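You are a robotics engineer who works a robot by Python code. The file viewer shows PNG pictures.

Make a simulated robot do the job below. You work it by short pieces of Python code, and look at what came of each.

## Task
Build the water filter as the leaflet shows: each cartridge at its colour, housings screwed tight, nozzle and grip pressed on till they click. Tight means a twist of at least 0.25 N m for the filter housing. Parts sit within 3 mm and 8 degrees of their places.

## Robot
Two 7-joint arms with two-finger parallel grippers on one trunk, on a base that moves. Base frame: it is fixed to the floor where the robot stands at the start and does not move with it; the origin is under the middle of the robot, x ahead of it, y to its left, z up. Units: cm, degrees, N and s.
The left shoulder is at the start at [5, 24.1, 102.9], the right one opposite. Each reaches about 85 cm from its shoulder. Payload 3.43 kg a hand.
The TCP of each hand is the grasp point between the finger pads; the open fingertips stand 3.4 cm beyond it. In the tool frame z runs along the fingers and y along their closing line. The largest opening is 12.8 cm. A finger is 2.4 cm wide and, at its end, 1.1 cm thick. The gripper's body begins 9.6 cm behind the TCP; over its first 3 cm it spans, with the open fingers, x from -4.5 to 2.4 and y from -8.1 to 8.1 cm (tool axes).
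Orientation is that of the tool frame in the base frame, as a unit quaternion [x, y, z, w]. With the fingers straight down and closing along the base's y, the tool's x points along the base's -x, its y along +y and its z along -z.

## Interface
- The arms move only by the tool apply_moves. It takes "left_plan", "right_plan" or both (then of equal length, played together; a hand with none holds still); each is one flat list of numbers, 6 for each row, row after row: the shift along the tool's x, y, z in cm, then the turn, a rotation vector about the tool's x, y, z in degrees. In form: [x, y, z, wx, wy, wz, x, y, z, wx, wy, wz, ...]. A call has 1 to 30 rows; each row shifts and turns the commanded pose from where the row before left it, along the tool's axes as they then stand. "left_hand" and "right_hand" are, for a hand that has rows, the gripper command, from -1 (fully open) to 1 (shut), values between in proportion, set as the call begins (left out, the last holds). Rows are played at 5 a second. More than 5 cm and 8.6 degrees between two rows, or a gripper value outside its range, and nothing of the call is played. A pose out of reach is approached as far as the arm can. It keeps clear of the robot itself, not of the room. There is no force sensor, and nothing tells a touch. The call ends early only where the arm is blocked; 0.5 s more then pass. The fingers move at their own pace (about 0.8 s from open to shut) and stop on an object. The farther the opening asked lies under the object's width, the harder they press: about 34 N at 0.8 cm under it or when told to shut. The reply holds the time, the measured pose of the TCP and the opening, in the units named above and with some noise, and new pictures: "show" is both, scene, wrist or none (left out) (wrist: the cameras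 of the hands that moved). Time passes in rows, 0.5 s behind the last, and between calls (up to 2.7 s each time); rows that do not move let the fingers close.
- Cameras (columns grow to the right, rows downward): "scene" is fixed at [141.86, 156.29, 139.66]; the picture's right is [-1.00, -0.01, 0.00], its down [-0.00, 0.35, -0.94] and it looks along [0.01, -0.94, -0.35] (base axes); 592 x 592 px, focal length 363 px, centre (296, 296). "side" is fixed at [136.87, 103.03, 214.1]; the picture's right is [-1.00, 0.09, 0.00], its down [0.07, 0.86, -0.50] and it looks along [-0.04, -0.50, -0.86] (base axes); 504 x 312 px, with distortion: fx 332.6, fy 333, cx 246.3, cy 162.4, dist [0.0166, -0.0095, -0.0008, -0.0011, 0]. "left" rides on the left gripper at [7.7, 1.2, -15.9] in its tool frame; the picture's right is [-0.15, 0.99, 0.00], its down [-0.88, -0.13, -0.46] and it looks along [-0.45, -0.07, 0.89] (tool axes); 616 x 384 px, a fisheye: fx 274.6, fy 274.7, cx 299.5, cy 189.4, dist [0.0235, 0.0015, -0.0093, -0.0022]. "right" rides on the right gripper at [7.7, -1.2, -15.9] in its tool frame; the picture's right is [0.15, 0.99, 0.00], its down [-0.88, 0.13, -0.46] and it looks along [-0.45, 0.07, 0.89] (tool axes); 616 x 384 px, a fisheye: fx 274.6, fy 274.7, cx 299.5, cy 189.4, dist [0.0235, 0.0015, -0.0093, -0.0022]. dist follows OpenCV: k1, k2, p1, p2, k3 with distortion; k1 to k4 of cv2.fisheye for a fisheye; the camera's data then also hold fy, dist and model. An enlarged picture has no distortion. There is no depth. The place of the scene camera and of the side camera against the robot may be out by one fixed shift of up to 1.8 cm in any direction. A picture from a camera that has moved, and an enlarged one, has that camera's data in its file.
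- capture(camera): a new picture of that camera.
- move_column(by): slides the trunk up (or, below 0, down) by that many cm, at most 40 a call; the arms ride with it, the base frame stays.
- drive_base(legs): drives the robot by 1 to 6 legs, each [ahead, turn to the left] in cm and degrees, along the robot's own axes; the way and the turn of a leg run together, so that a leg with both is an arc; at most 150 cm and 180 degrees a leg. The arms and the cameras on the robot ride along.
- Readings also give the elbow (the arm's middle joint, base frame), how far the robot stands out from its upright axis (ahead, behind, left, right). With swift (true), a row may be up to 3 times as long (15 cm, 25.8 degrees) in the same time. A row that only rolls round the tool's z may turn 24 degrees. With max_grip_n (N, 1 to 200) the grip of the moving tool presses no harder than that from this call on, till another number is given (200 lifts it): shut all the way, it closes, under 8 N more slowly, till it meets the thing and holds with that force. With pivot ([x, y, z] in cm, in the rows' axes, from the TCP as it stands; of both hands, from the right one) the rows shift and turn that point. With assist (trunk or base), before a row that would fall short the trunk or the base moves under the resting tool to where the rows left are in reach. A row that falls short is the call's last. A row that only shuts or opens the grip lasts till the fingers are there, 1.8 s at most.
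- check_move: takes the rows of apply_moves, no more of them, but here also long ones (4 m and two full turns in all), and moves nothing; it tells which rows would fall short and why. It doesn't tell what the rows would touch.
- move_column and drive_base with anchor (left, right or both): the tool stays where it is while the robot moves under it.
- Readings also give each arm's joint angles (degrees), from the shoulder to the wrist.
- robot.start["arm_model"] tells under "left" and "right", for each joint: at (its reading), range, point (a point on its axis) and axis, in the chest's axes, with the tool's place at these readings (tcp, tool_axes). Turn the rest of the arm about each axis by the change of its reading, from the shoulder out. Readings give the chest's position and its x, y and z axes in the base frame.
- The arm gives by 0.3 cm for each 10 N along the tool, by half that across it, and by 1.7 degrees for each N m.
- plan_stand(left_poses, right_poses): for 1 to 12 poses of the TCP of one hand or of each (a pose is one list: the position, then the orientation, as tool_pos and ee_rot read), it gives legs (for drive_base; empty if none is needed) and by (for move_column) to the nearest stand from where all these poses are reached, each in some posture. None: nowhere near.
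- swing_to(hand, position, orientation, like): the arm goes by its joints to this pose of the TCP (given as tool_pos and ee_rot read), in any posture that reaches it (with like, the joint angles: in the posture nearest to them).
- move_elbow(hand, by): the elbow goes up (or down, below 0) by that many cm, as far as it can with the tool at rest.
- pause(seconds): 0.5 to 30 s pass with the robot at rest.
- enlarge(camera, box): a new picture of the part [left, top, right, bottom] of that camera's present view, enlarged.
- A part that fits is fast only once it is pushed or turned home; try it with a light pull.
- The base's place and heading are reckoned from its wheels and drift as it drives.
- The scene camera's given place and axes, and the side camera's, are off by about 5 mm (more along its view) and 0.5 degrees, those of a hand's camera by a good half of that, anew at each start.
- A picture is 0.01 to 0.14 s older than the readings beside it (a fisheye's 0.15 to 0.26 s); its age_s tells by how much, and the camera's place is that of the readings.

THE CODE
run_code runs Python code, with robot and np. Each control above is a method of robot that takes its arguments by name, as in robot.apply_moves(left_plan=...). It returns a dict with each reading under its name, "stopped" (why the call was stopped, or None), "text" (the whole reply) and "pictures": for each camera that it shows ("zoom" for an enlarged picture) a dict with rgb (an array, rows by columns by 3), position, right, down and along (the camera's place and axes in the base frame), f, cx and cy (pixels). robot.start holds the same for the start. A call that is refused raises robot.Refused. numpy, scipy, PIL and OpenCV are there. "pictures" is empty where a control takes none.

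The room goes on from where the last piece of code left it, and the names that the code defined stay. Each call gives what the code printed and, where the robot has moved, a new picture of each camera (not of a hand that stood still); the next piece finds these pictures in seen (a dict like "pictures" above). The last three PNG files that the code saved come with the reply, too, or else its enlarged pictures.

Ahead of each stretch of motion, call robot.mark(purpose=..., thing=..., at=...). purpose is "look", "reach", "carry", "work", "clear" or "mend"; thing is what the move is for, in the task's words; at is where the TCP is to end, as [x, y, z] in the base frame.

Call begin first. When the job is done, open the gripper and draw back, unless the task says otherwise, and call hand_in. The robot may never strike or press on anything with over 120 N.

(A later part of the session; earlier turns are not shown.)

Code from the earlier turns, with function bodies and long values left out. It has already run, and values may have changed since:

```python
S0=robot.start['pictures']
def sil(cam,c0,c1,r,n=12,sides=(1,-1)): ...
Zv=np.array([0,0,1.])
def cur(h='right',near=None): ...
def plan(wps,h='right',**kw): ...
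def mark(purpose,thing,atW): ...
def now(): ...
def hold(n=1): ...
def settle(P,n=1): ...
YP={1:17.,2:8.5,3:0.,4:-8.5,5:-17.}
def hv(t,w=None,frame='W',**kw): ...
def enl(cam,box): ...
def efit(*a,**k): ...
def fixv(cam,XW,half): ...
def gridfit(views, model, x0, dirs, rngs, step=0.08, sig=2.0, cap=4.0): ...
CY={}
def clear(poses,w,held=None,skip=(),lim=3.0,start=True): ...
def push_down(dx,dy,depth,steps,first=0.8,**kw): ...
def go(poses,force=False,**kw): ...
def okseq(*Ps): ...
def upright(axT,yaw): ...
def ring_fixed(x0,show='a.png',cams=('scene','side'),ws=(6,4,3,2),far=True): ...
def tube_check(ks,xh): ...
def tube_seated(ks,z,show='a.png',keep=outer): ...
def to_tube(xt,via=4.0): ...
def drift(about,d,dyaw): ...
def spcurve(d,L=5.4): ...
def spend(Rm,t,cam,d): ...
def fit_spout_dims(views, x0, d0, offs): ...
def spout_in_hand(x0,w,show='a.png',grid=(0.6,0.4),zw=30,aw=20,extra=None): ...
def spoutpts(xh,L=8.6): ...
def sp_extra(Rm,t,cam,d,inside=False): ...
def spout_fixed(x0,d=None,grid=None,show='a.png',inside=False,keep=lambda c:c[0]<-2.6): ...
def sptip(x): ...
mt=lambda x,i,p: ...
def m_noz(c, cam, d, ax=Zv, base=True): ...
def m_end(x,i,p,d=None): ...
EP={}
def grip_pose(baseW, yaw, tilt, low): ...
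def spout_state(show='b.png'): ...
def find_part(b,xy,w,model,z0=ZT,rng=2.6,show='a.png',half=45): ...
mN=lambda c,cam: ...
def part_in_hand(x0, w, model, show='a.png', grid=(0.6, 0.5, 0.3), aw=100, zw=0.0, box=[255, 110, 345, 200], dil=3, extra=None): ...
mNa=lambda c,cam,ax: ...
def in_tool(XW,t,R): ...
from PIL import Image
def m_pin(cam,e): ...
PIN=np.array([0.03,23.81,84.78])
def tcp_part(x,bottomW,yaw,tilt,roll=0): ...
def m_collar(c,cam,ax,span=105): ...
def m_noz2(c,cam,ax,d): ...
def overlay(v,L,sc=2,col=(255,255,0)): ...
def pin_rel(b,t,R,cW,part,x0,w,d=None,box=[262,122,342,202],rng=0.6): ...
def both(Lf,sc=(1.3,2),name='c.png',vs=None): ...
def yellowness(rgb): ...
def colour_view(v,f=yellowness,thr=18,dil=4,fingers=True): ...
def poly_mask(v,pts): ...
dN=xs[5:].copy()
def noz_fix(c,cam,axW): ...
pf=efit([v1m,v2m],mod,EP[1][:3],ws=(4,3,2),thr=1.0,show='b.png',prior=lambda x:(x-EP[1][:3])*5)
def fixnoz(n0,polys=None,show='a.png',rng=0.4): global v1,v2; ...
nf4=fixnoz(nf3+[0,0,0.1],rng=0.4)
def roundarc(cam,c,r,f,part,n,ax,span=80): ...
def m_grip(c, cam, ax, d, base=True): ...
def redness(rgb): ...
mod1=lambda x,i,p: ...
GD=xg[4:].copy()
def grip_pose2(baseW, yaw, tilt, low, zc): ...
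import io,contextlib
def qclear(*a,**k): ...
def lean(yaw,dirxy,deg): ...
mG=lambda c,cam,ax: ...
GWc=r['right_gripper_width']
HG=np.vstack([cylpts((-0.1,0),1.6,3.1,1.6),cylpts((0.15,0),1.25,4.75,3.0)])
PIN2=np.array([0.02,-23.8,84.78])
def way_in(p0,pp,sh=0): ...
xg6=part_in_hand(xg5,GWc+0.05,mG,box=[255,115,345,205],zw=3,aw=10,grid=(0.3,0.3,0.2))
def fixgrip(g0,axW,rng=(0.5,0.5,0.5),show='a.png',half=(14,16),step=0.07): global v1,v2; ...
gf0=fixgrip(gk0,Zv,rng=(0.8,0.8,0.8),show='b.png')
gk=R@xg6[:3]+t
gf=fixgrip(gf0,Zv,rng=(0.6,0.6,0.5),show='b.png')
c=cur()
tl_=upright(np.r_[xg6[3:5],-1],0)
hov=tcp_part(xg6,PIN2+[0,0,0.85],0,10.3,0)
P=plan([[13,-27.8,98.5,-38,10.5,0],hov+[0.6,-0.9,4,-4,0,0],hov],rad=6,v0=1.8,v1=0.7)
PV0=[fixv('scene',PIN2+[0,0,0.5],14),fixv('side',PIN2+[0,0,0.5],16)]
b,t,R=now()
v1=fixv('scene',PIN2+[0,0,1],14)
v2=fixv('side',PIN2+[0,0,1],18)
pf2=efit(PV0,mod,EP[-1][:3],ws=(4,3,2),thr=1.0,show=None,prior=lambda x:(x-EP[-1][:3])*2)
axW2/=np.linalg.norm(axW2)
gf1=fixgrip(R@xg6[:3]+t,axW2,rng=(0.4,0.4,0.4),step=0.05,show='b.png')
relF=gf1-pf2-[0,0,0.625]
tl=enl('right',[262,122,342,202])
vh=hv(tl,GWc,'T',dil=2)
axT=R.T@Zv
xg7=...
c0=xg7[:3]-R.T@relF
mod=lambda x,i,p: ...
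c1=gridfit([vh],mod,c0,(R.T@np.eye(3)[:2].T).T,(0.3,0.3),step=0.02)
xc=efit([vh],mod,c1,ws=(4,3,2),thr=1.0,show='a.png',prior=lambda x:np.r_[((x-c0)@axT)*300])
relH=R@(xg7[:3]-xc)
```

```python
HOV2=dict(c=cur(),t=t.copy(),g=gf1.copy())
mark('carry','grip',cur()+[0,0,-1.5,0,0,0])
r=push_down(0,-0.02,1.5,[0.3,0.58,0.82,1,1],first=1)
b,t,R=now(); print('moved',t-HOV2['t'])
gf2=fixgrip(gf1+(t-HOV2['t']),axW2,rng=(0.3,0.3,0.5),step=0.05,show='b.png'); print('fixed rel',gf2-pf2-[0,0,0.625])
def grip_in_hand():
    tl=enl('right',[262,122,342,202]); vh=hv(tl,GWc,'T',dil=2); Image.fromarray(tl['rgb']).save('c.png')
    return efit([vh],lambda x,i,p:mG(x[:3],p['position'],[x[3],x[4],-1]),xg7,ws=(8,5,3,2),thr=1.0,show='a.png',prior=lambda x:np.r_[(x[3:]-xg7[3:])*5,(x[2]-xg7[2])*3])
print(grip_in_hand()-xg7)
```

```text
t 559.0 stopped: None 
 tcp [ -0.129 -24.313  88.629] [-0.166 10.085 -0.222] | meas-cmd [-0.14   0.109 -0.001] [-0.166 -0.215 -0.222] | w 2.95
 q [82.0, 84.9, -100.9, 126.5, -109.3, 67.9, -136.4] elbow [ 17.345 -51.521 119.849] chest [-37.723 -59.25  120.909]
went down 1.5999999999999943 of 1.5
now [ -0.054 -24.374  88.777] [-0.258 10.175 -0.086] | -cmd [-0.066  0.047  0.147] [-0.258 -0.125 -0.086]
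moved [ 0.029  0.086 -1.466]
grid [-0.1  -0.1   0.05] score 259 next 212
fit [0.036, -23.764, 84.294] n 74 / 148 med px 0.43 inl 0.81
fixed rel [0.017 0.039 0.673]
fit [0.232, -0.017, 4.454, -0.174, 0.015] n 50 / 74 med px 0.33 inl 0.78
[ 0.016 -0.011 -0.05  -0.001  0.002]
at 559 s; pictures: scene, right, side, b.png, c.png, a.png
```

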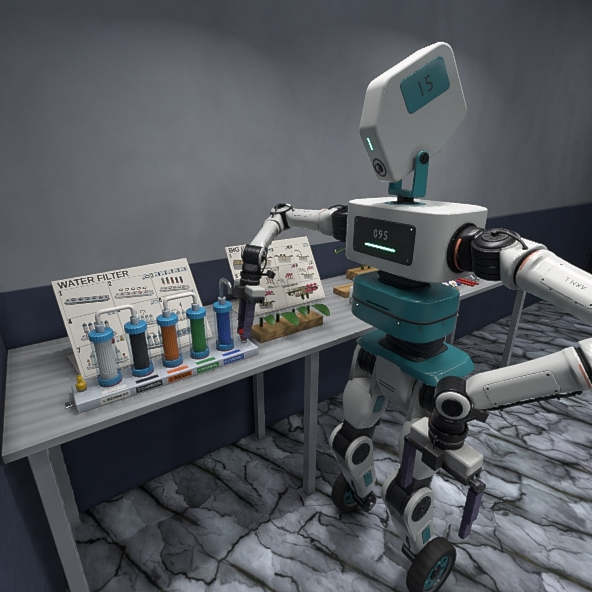

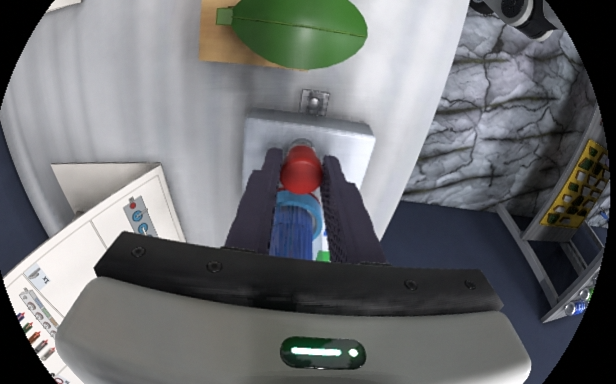

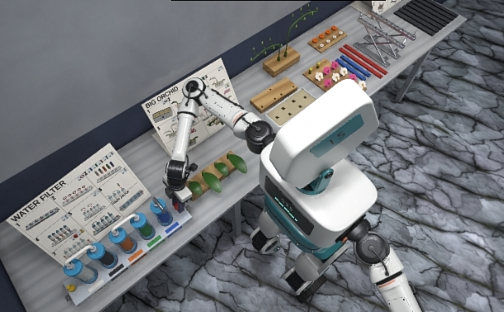

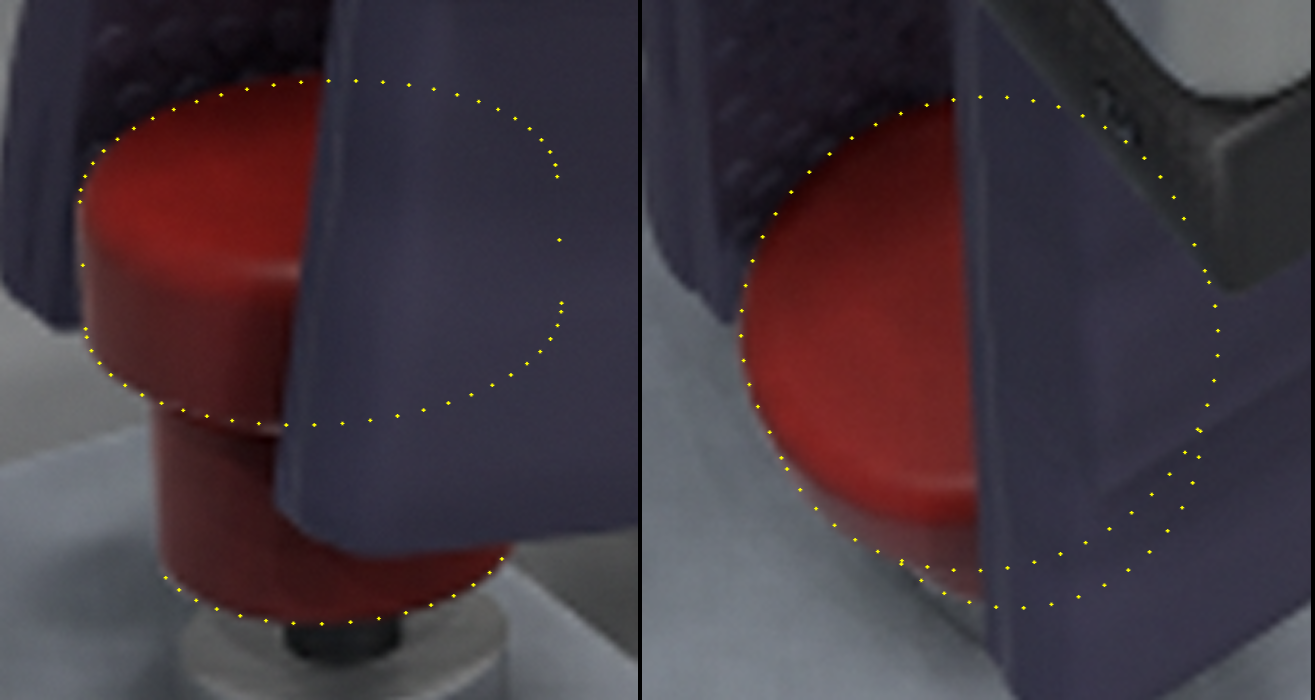

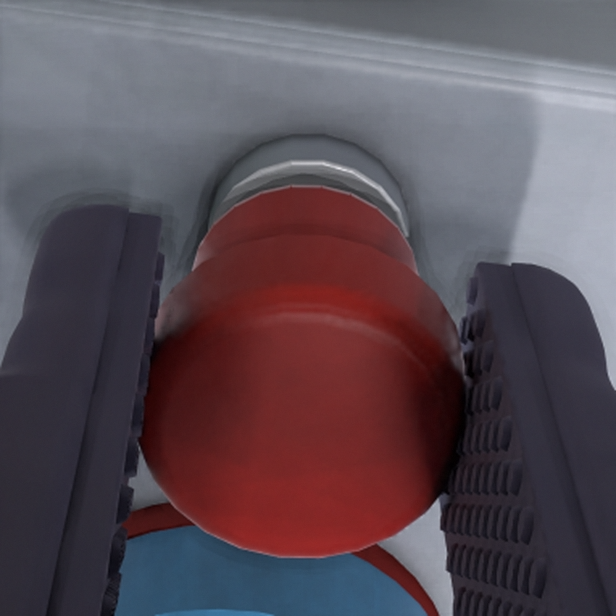

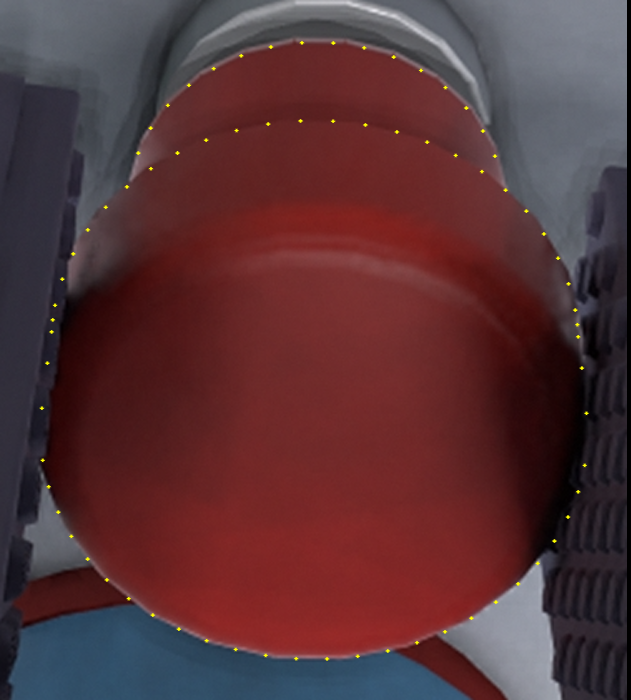

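```python
ENT2=dict(c=cur(),t=t.copy(),g=gf2.copy())
mark('work','grip',cur()+[0,0,-0.7,0,0,0])
r=push_down(0,0,1.7,[0.24,0.46,0.66,0.85,1,1])
b,t,R=now(); print('moved',t-ENT2['t'])
gf3=fixgrip(gf2+(t-ENT2['t']),axW2,rng=(0.3,0.3,0.5),step=0.05,show='b.png'); print('fixed rel',gf3-pf2-[0,0,0.625])
print(grip_in_hand()-xg7)
```

```text
t 560.3 stopped: None 
 tcp [ -0.084 -24.459  87.949] [-0.051 10.719  0.144] | meas-cmd [-0.095 -0.037  1.019] [-0.051  0.419  0.144] | w 2.95
 q [80.7, 84.7, -101.3, 125.8, -110.6, 66.1, -136.2] elbow [ 17.02  -51.316 119.589] chest [-37.79  -59.509 120.979]
went down 0.6800000000000068 of 1.7
now [ -0.098 -24.438  87.955] [-0.236 10.752  0.032] | -cmd [-0.109 -0.016  1.025] [-0.236  0.452  0.032]
moved [-0.044 -0.064 -0.822]
grid [0.05 0.05 0.1 ] score 257 next 180
fit [0.041, -23.788, 83.584] n 75 / 148 med px 0.40 inl 0.75
fixed rel [ 0.022  0.015 -0.037]
fit [0.233, -0.013, 4.451, -0.172, 0.016] n 50 / 74 med px 0.44 inl 0.74
[ 0.016 -0.008 -0.053  0.001  0.004]
at 560 s; pictures: scene, right, side, b.png, c.png, a.png
```

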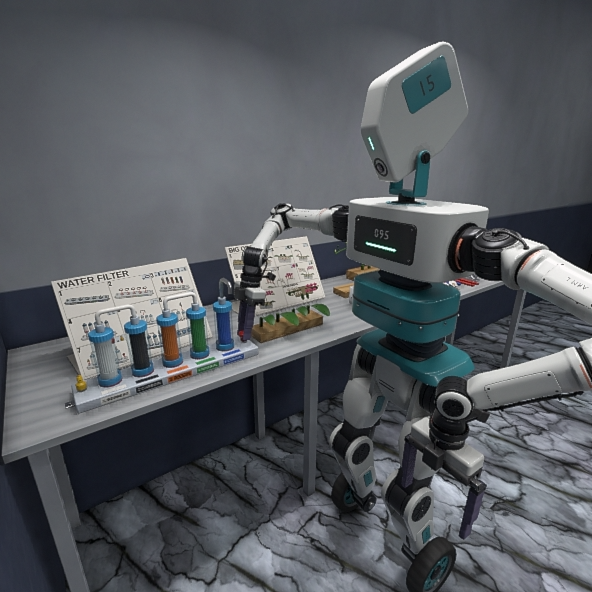

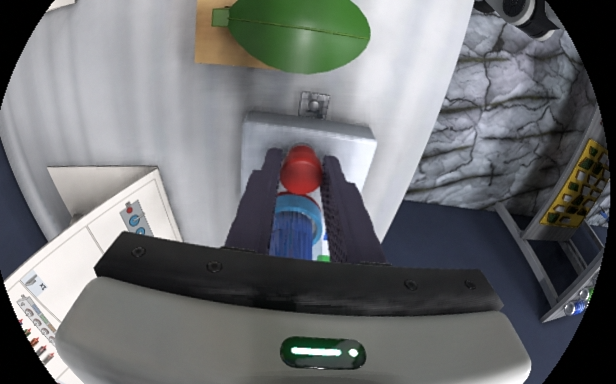

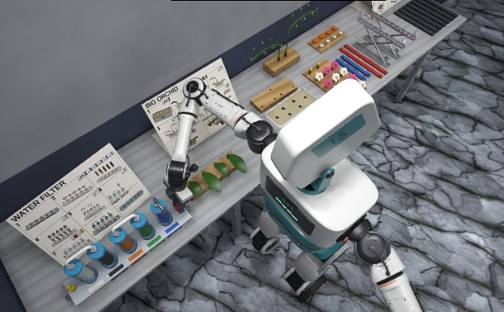

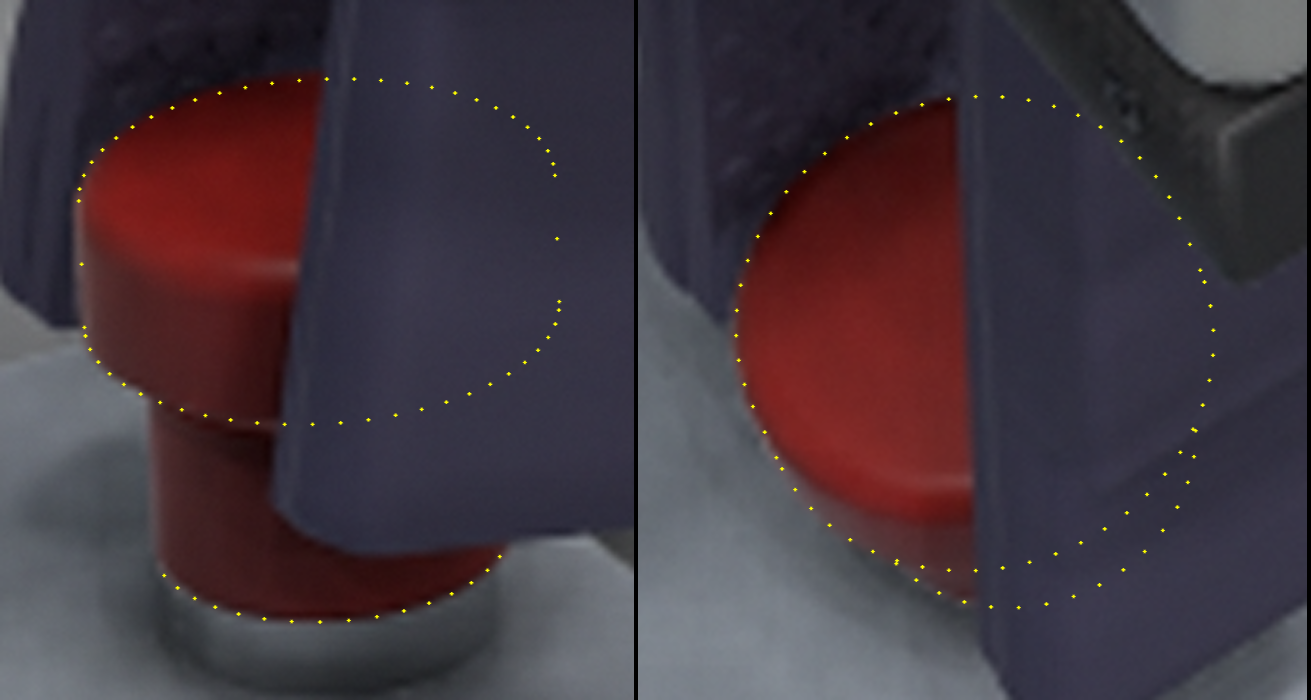

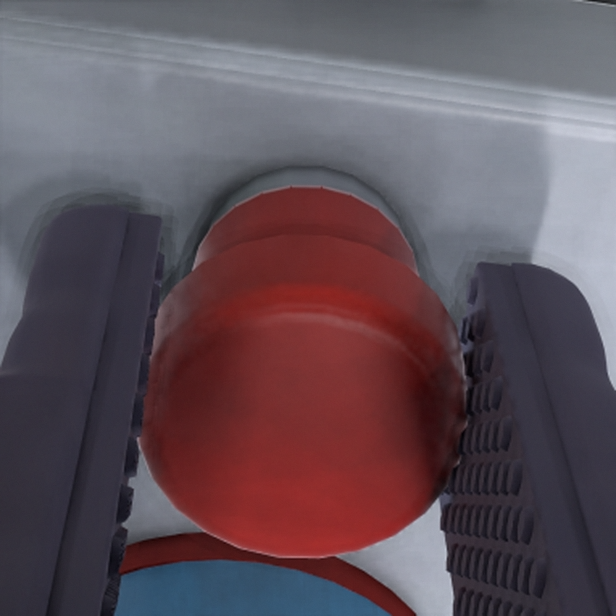

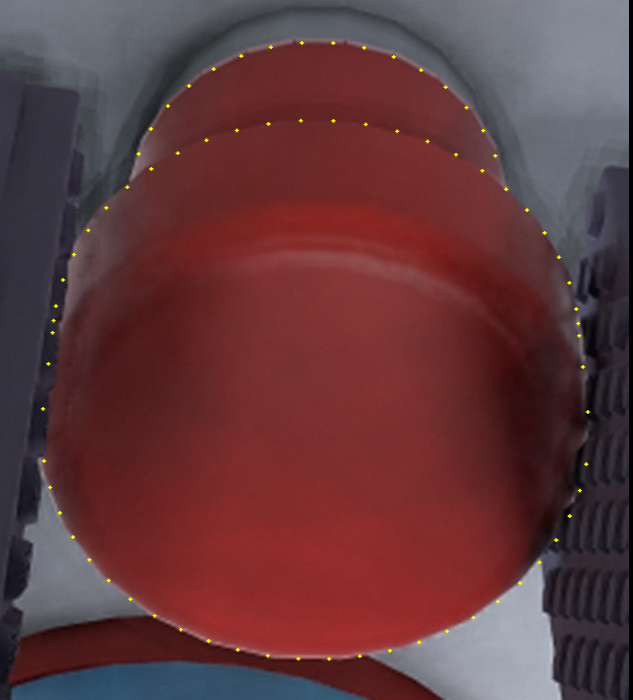

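```python
PRS2=dict(c=cur(),t=t.copy(),g=gf3.copy())
c=cur(); zt=ENT2['c'][2]-(gf2[2]-gf3[2])+0.32; print(c,zt)
mark('work','grip',np.r_[c[:2],88.0])
P=np.array([np.r_[c[:2],z,c[3:]] for z in (c[2]+0.55,c[2]+1.05,zt,zt,zt)])
r=go(P)
b,t,R=now(); print('moved',t-PRS2['t'])
gf4=fixgrip(gf3+[0,0,0.1],axW2,rng=(0.2,0.2,0.4),step=0.05,show='b.png'); print('fixed rel',gf4-pf2-[0,0,0.625],'change',gf4-gf3)
print(grip_in_hand()-xg7)
```

```text
[  0.011 -24.421  86.93   -0.     10.3     0.   ] 88.24017676202791
t 561.4 stopped: None 
 tcp [ -0.078 -24.437  87.959] [-0.186 10.165 -0.005] | meas-cmd [-0.089 -0.016 -0.281] [-0.186 -0.135 -0.005] | w 2.95
 q [80.7, 84.6, -100.9, 126.0, -110.2, 66.8, -136.1] elbow [ 17.118 -51.628 119.769] chest [-37.737 -59.251 120.889]
now [ -0.098 -24.364  88.013] [-0.241 10.191  0.033] | -cmd [-0.109  0.058 -0.228] [-0.241 -0.109  0.033]
moved [0.    0.074 0.058]
grid [-0.  -0.  -0.1] score 259 next 134
fit [0.043, -23.792, 83.586] n 74 / 148 med px 0.41 inl 0.76
fixed rel [ 0.024  0.011 -0.035] change [ 0.002 -0.005  0.002]
fit [0.207, 0.0, 4.489, -0.166, 0.008] n 51 / 74 med px 0.57 inl 0.76
[-0.009  0.006 -0.015  0.007 -0.004]
at 561 s; pictures: scene, side, b.png, c.png, a.png
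```

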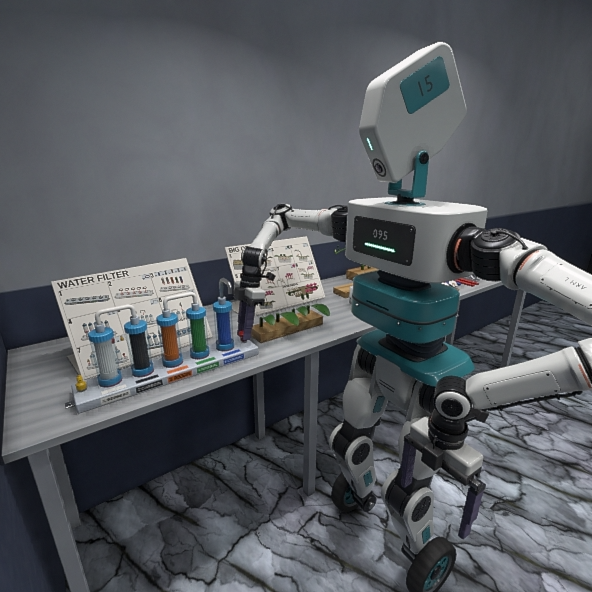

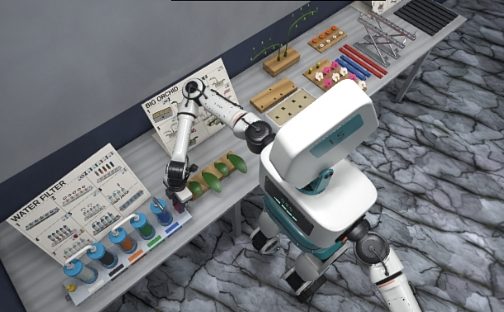

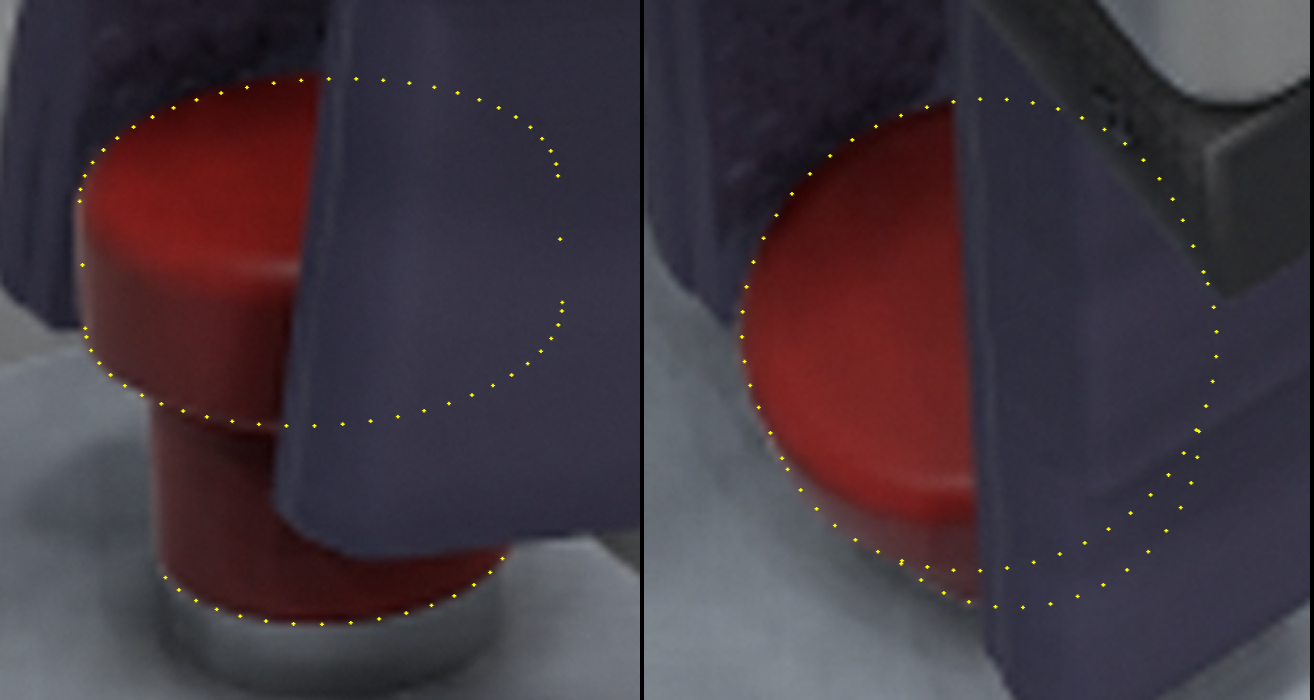

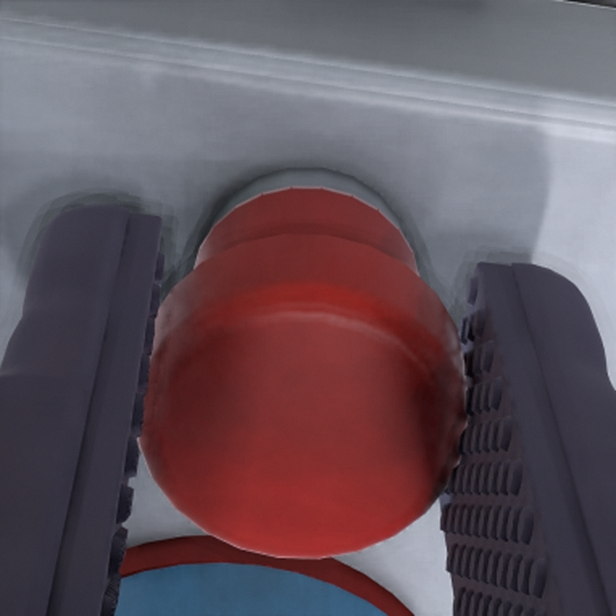

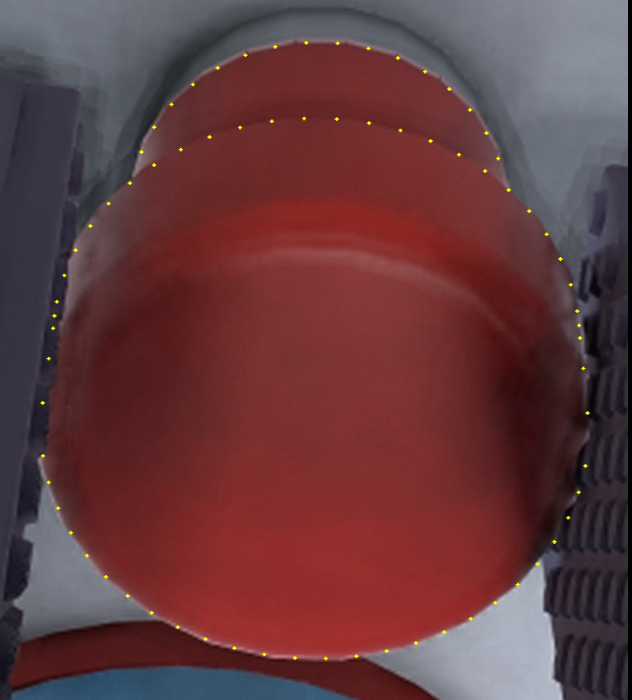

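```python
CY['grip']=[(0.03,-23.8,1.6,83.6,86.3)]
c=cur()
for end in ([6,-33,101,-8,10.3,0],[10,-33,101,-12,10.3,0]):
    P=plan([c+[0,-0.9,5,0,0,0],end],rad=5,v0=1.4); print(np.round(P,1))
    cl=clear(P,8,lim=6); clear(P[-1:],8,lim=14,start=False); print(okseq(P))
```

```text
[[  0.  -24.7  89.4  -0.   10.3   0. ]
 [  0.3 -25.3  91.6  -0.4  10.3   0. ]
 [  1.3 -26.9  94.6  -1.8  10.3   0. ]
 [  3.1 -29.2  97.2  -4.1  10.3   0. ]
 [  4.6 -31.2  99.2  -6.2  10.3   0. ]
 [  5.6 -32.5 100.5  -7.5  10.3   0. ]
 [  6.  -33.  101.   -8.   10.3   0. ]]
clearance {'pin5': (4.5, [0.0, -24.4, 88.2, -0.0]), 'H5': (1.8, [0.0, -24.4, 88.2, -0.0]), 'grip': (2.4, [0.0, -24.5, 88.8, -0.0]), 'manifold': (1.7, [0.0, -24.4, 88.2, -0.0]), 'leaves': (3.5, [0.8, -26.1, 93.1, -1.1]), 'table': (4.6, [0.0, -24.4, 88.2, -0.0]), 'SP': (4.4, [0.0, -24.5, 88.8, -0.0])}
clearance {'H5': (10.7, [6.0, -33.0, 101.0, -8.0]), 'grip': (12.7, [6.0, -33.0, 101.0, -8.0]), 'leaves': (9.4, [6.0, -33.0, 101.0, -8.0]), 'SP': (13.2, [6.0, -33.0, 101.0, -8.0])}
OK
[[  0.1 -24.7  89.5  -0.1  10.3   0. ]
 [  0.6 -25.4  92.   -0.7  10.3   0. ]
 [  2.5 -27.2  95.   -2.9  10.3   0. ]
 [  5.4 -29.4  97.4  -6.4  10.3   0. ]
 [  7.8 -31.3  99.3  -9.4  10.3   0. ]
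 [  9.4 -32.5 100.5 -11.3  10.3   0. ]
 [ 10.  -33.  101.  -12.   10.3   0. ]]
clearance {'pin5': (4.5, [0.0, -24.4, 88.2, -0.0]), 'H5': (1.8, [0.0, -24.4, 88.2, -0.0]), 'grip': (2.4, [0.0, -24.6, 88.9, -0.0]), 'manifold': (1.7, [0.0, -24.4, 88.2, -0.0]), 'leaves': (3.5, [1.5, -26.3, 93.5, -1.8]), 'table': (4.6, [0.0, -24.4, 88.2, -0.0]), 'SP': (4.4, [0.0, -24.6, 88.9, -0.0])}
clearance {'H5': (11.3, [10.0, -33.0, 101.0, -12.0]), 'grip': (13.4, [10.0, -33.0, 101.0, -12.0]), 'leaves': (9.4, [10.0, -33.0, 101.0, -12.0]), 'SP': (13.9, [10.0, -33.0, 101.0, -12.0])}
OK
at 561 s; pictures: scene, side
```

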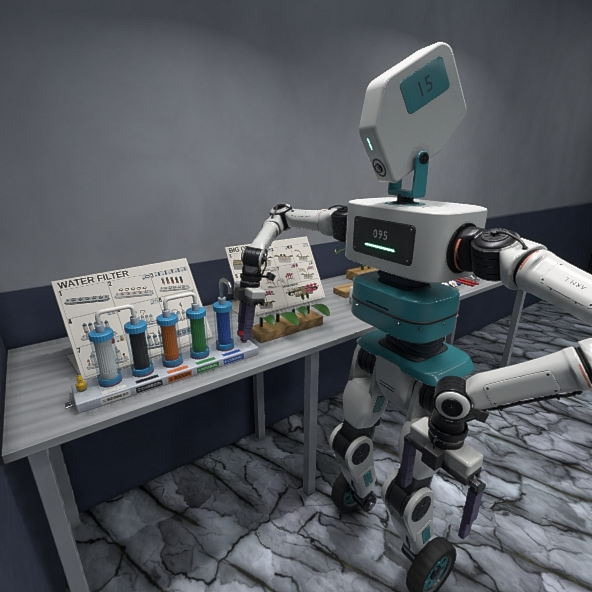

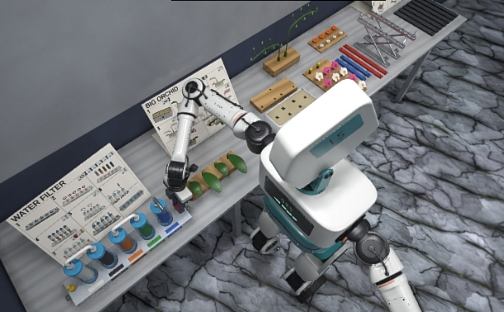

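```python
end=np.array([8,-35,103,-10,10.3,0])
P=plan([c+[0,-0.9,5,0,0,0],end],rad=5,v0=1.4); s=okseq(P); print(s)
if s!='OK':
    end=np.array([10,-33,101,-12,10.3,0]); P=plan([c+[0,-0.9,5,0,0,0],end],rad=5,v0=1.4); assert okseq(P)=='OK'
clear(P,8,lim=6)
mark('clear','grip',end)
r=go(np.vstack([hold(1),P]),width=8)
v=fixv('scene',np.array([0,0,93.]),112); Image.fromarray(v['rgb']).resize((1184,1184),Image.LANCZOS).crop((0,200,1184,1000)).save('a.png')
v=fixv('side',np.array([0,0,92.]),95); Image.fromarray(v['rgb']).resize((1260,780),Image.LANCZOS).save('b.png')
Image.fromarray(np.hstack([fixv('scene',PIN+[0,0,0.3],16)['rgb'],fixv('scene',PIN2+[0,0,0.3],13)['rgb']])).save('c.png')
```

```text
OK
clearance {'pin5': (4.5, [0.0, -24.4, 88.2, -0.0]), 'H5': (1.8, [0.0, -24.4, 88.2, -0.0]), 'grip': (2.4, [0.0, -24.6, 88.9, -0.0]), 'manifold': (1.7, [0.0, -24.4, 88.2, -0.0]), 'leaves': (3.5, [1.2, -26.7, 93.9, -1.5]), 'table': (4.6, [0.0, -24.4, 88.2, -0.0]), 'SP': (4.4, [0.0, -24.6, 88.9, -0.0])}
t 564.3 stopped: None 
 tcp [  8.034 -34.982 103.199] [-9.625 10.531  0.124] | meas-cmd [0.034 0.018 0.199] [0.375 0.231 0.124] | w 8.03
 q [94.2, 115.5, -79.6, 135.6, -85.9, 91.8, -152.0] elbow [ 14.884 -67.828 119.999] chest [-37.745 -59.23  120.799]
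at 564 s; pictures: scene, right, side, a.png, b.png, c.png
```

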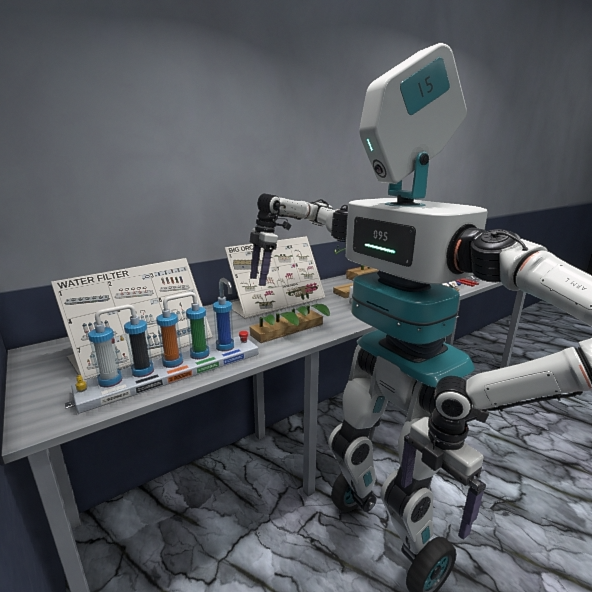

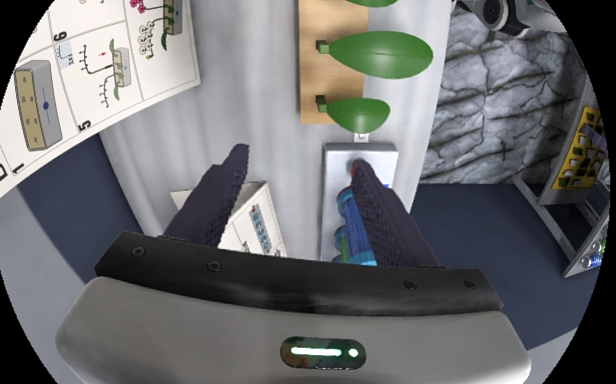

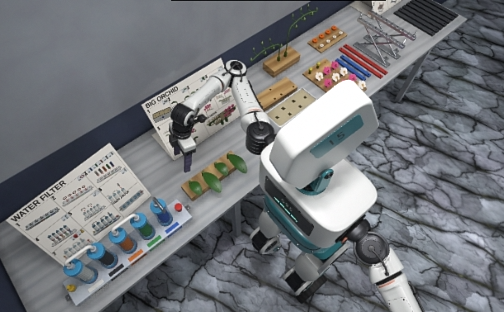

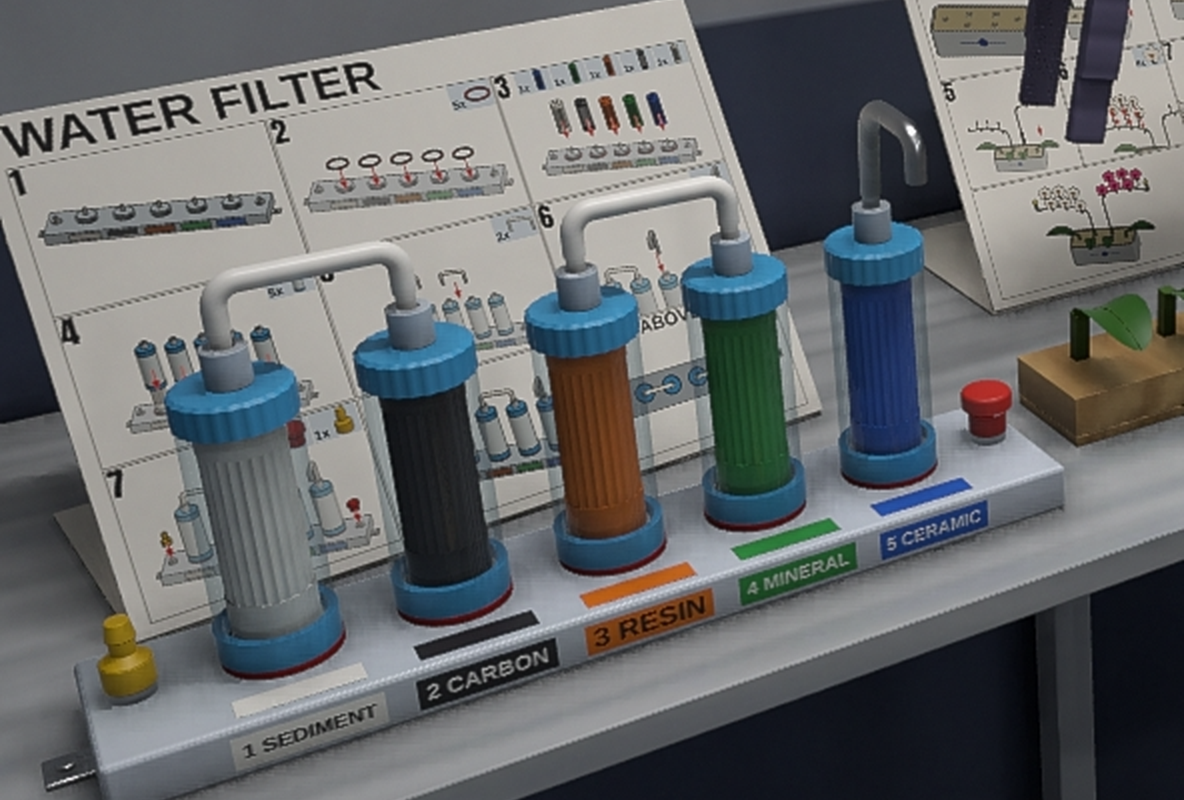

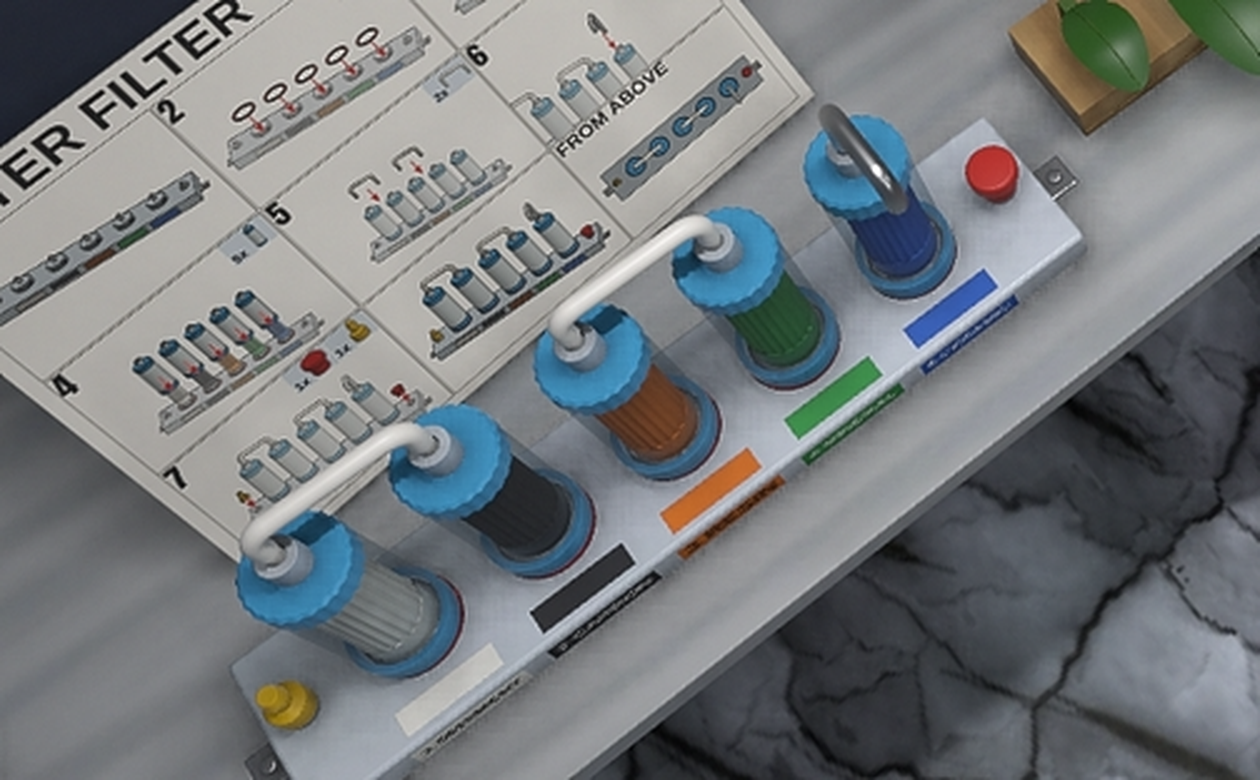

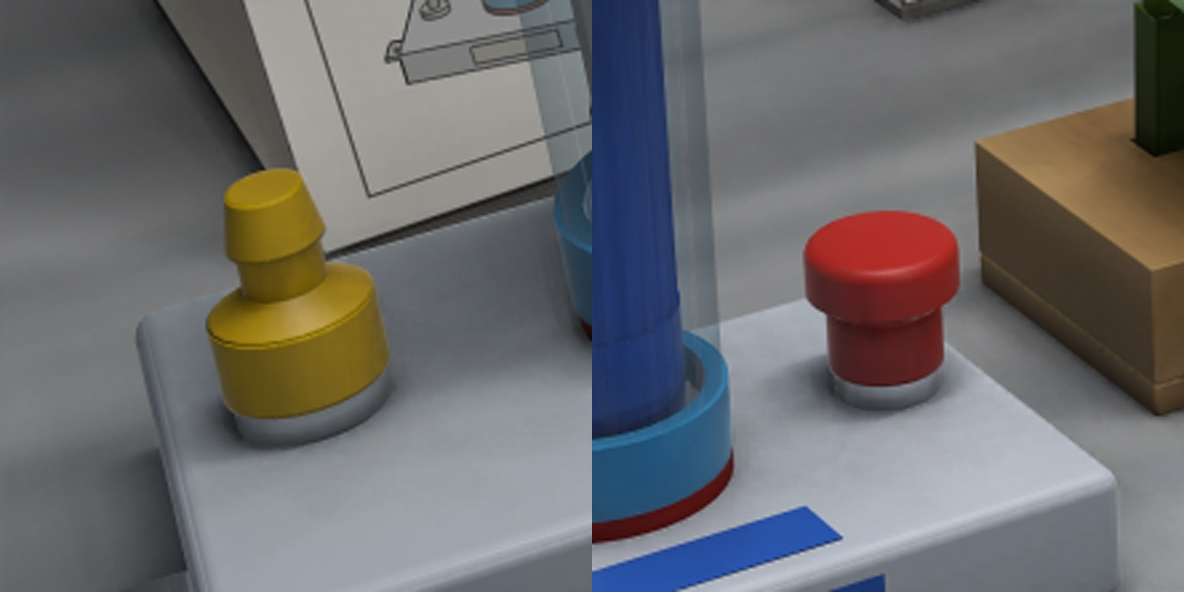

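```python
for k in range(1,6):
    with contextlib.redirect_stdout(io.StringIO()): x=ring_fixed([0,YP[k],83.48],ws=(3,2,2))
    print('housing',k,np.round(x,2))
for ks in ((1,2),(3,4)):
    print('tube',ks); tube_seated(ks,103.3,keep=None)
print('spout'); print(spout_state())
vs=[fixv('scene',PIN+[0,0,0.5],16),fixv('side',PIN+[0,0,0.5],20)]
x=efit([colour_view(v) for v in vs],lambda x,i,p:m_noz2(x[:3],p['position'],[x[3],x[4],1],dN)+[sil(p['position'],x[:3]+np.array([x[3],x[4],1])*0.2,x[:3]+np.array([x[3],x[4],1])*1.25,dN[0],6)],np.r_[nf4,0,0],ws=(4,3,2),thr=1.0)
print('nozzle rel collar',x[:3]-pf-[0,0,0.625],'tilt',np.degrees(np.hypot(*x[3:])))
vs=[fixv('scene',PIN2+[0,0,0.5],14),fixv('side',PIN2+[0,0,0.5],16)]
x=efit([colour_view(v,redness,18) for v in vs],lambda x,i,p:m_grip(x[:3],p['position'],[x[3],x[4],1],GD),np.r_[gf4,0,0],ws=(4,3,2),thr=1.0)
print('grip rel collar',x[:3]-pf2-[0,0,0.625],'tilt',np.degrees(np.hypot(*x[3:])))
sd=robot.capture(camera='side')['pictures']['side']['rgb']; sc=robot.capture(camera='scene')['pictures']['scene']['rgb']
Image.fromarray(np.vstack([S0['side']['rgb'],sd])).resize((1260,1560),Image.LANCZOS).save('a.png')
Image.fromarray(np.vstack([S0['scene']['rgb'][200:440,20:520],sc[200:440,20:520]])).resize((1500,1440),Image.LANCZOS).save('b.png')
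Image.fromarray(fixv('side',np.array([18,-8,88.]),38)['rgb']).resize((1008,624),Image.LANCZOS).save('c.png')
```

```text
housing 1 [ 0.   17.02 83.47]
housing 2 [ 0.01  8.51 83.47]
housing 3 [-0.01  0.02 83.49]
housing 4 [ 0.   -8.49 83.48]
housing 5 [ -0.03 -16.98  83.5 ]
tube (1, 2)
grid [0.04] score 693 next 579
fit [-0.036, 12.809, 103.289, -0.142, -0.68, -0.01] n 206 / 212 med px 0.26 inl 0.87
leg ends - ports
 [[ 0.015  0.059 -1.986]
 [ 0.036  0.059 -1.985]]
tube (3, 4)
grid [-0.04] score 750 next 585
fit [-0.056, -4.24, 103.288, 0.028, 0.032, 0.052] n 208 / 212 med px 0.25 inl 0.80
leg ends - ports
 [[-0.057  0.005 -1.983]
 [-0.061  0.005 -1.991]]
spout
fit [-0.624, -16.991, 106.631, -89.608, 0.137, -5.087] n 168 / 170 med px 0.26 inl 0.94
spout tip - port [ 0.142  0.024 -1.945]
[ -0.624 -16.991 106.631 -89.608   0.137  -5.087]
fit [0.026, 23.816, 83.578, -0.004, -0.001] n 171 / 176 med px 0.79 inl 0.60
nozzle rel collar [-0.03   0.002  0.005] tilt 0.22166831732263761
fit [0.089, -23.848, 83.584, -0.033, 0.018] n 145 / 148 med px 0.44 inl 0.85
grip rel collar [ 0.07  -0.045 -0.037] tilt 2.1506829399062393
at 564 s; pictures: a.png, b.png, c.png
```

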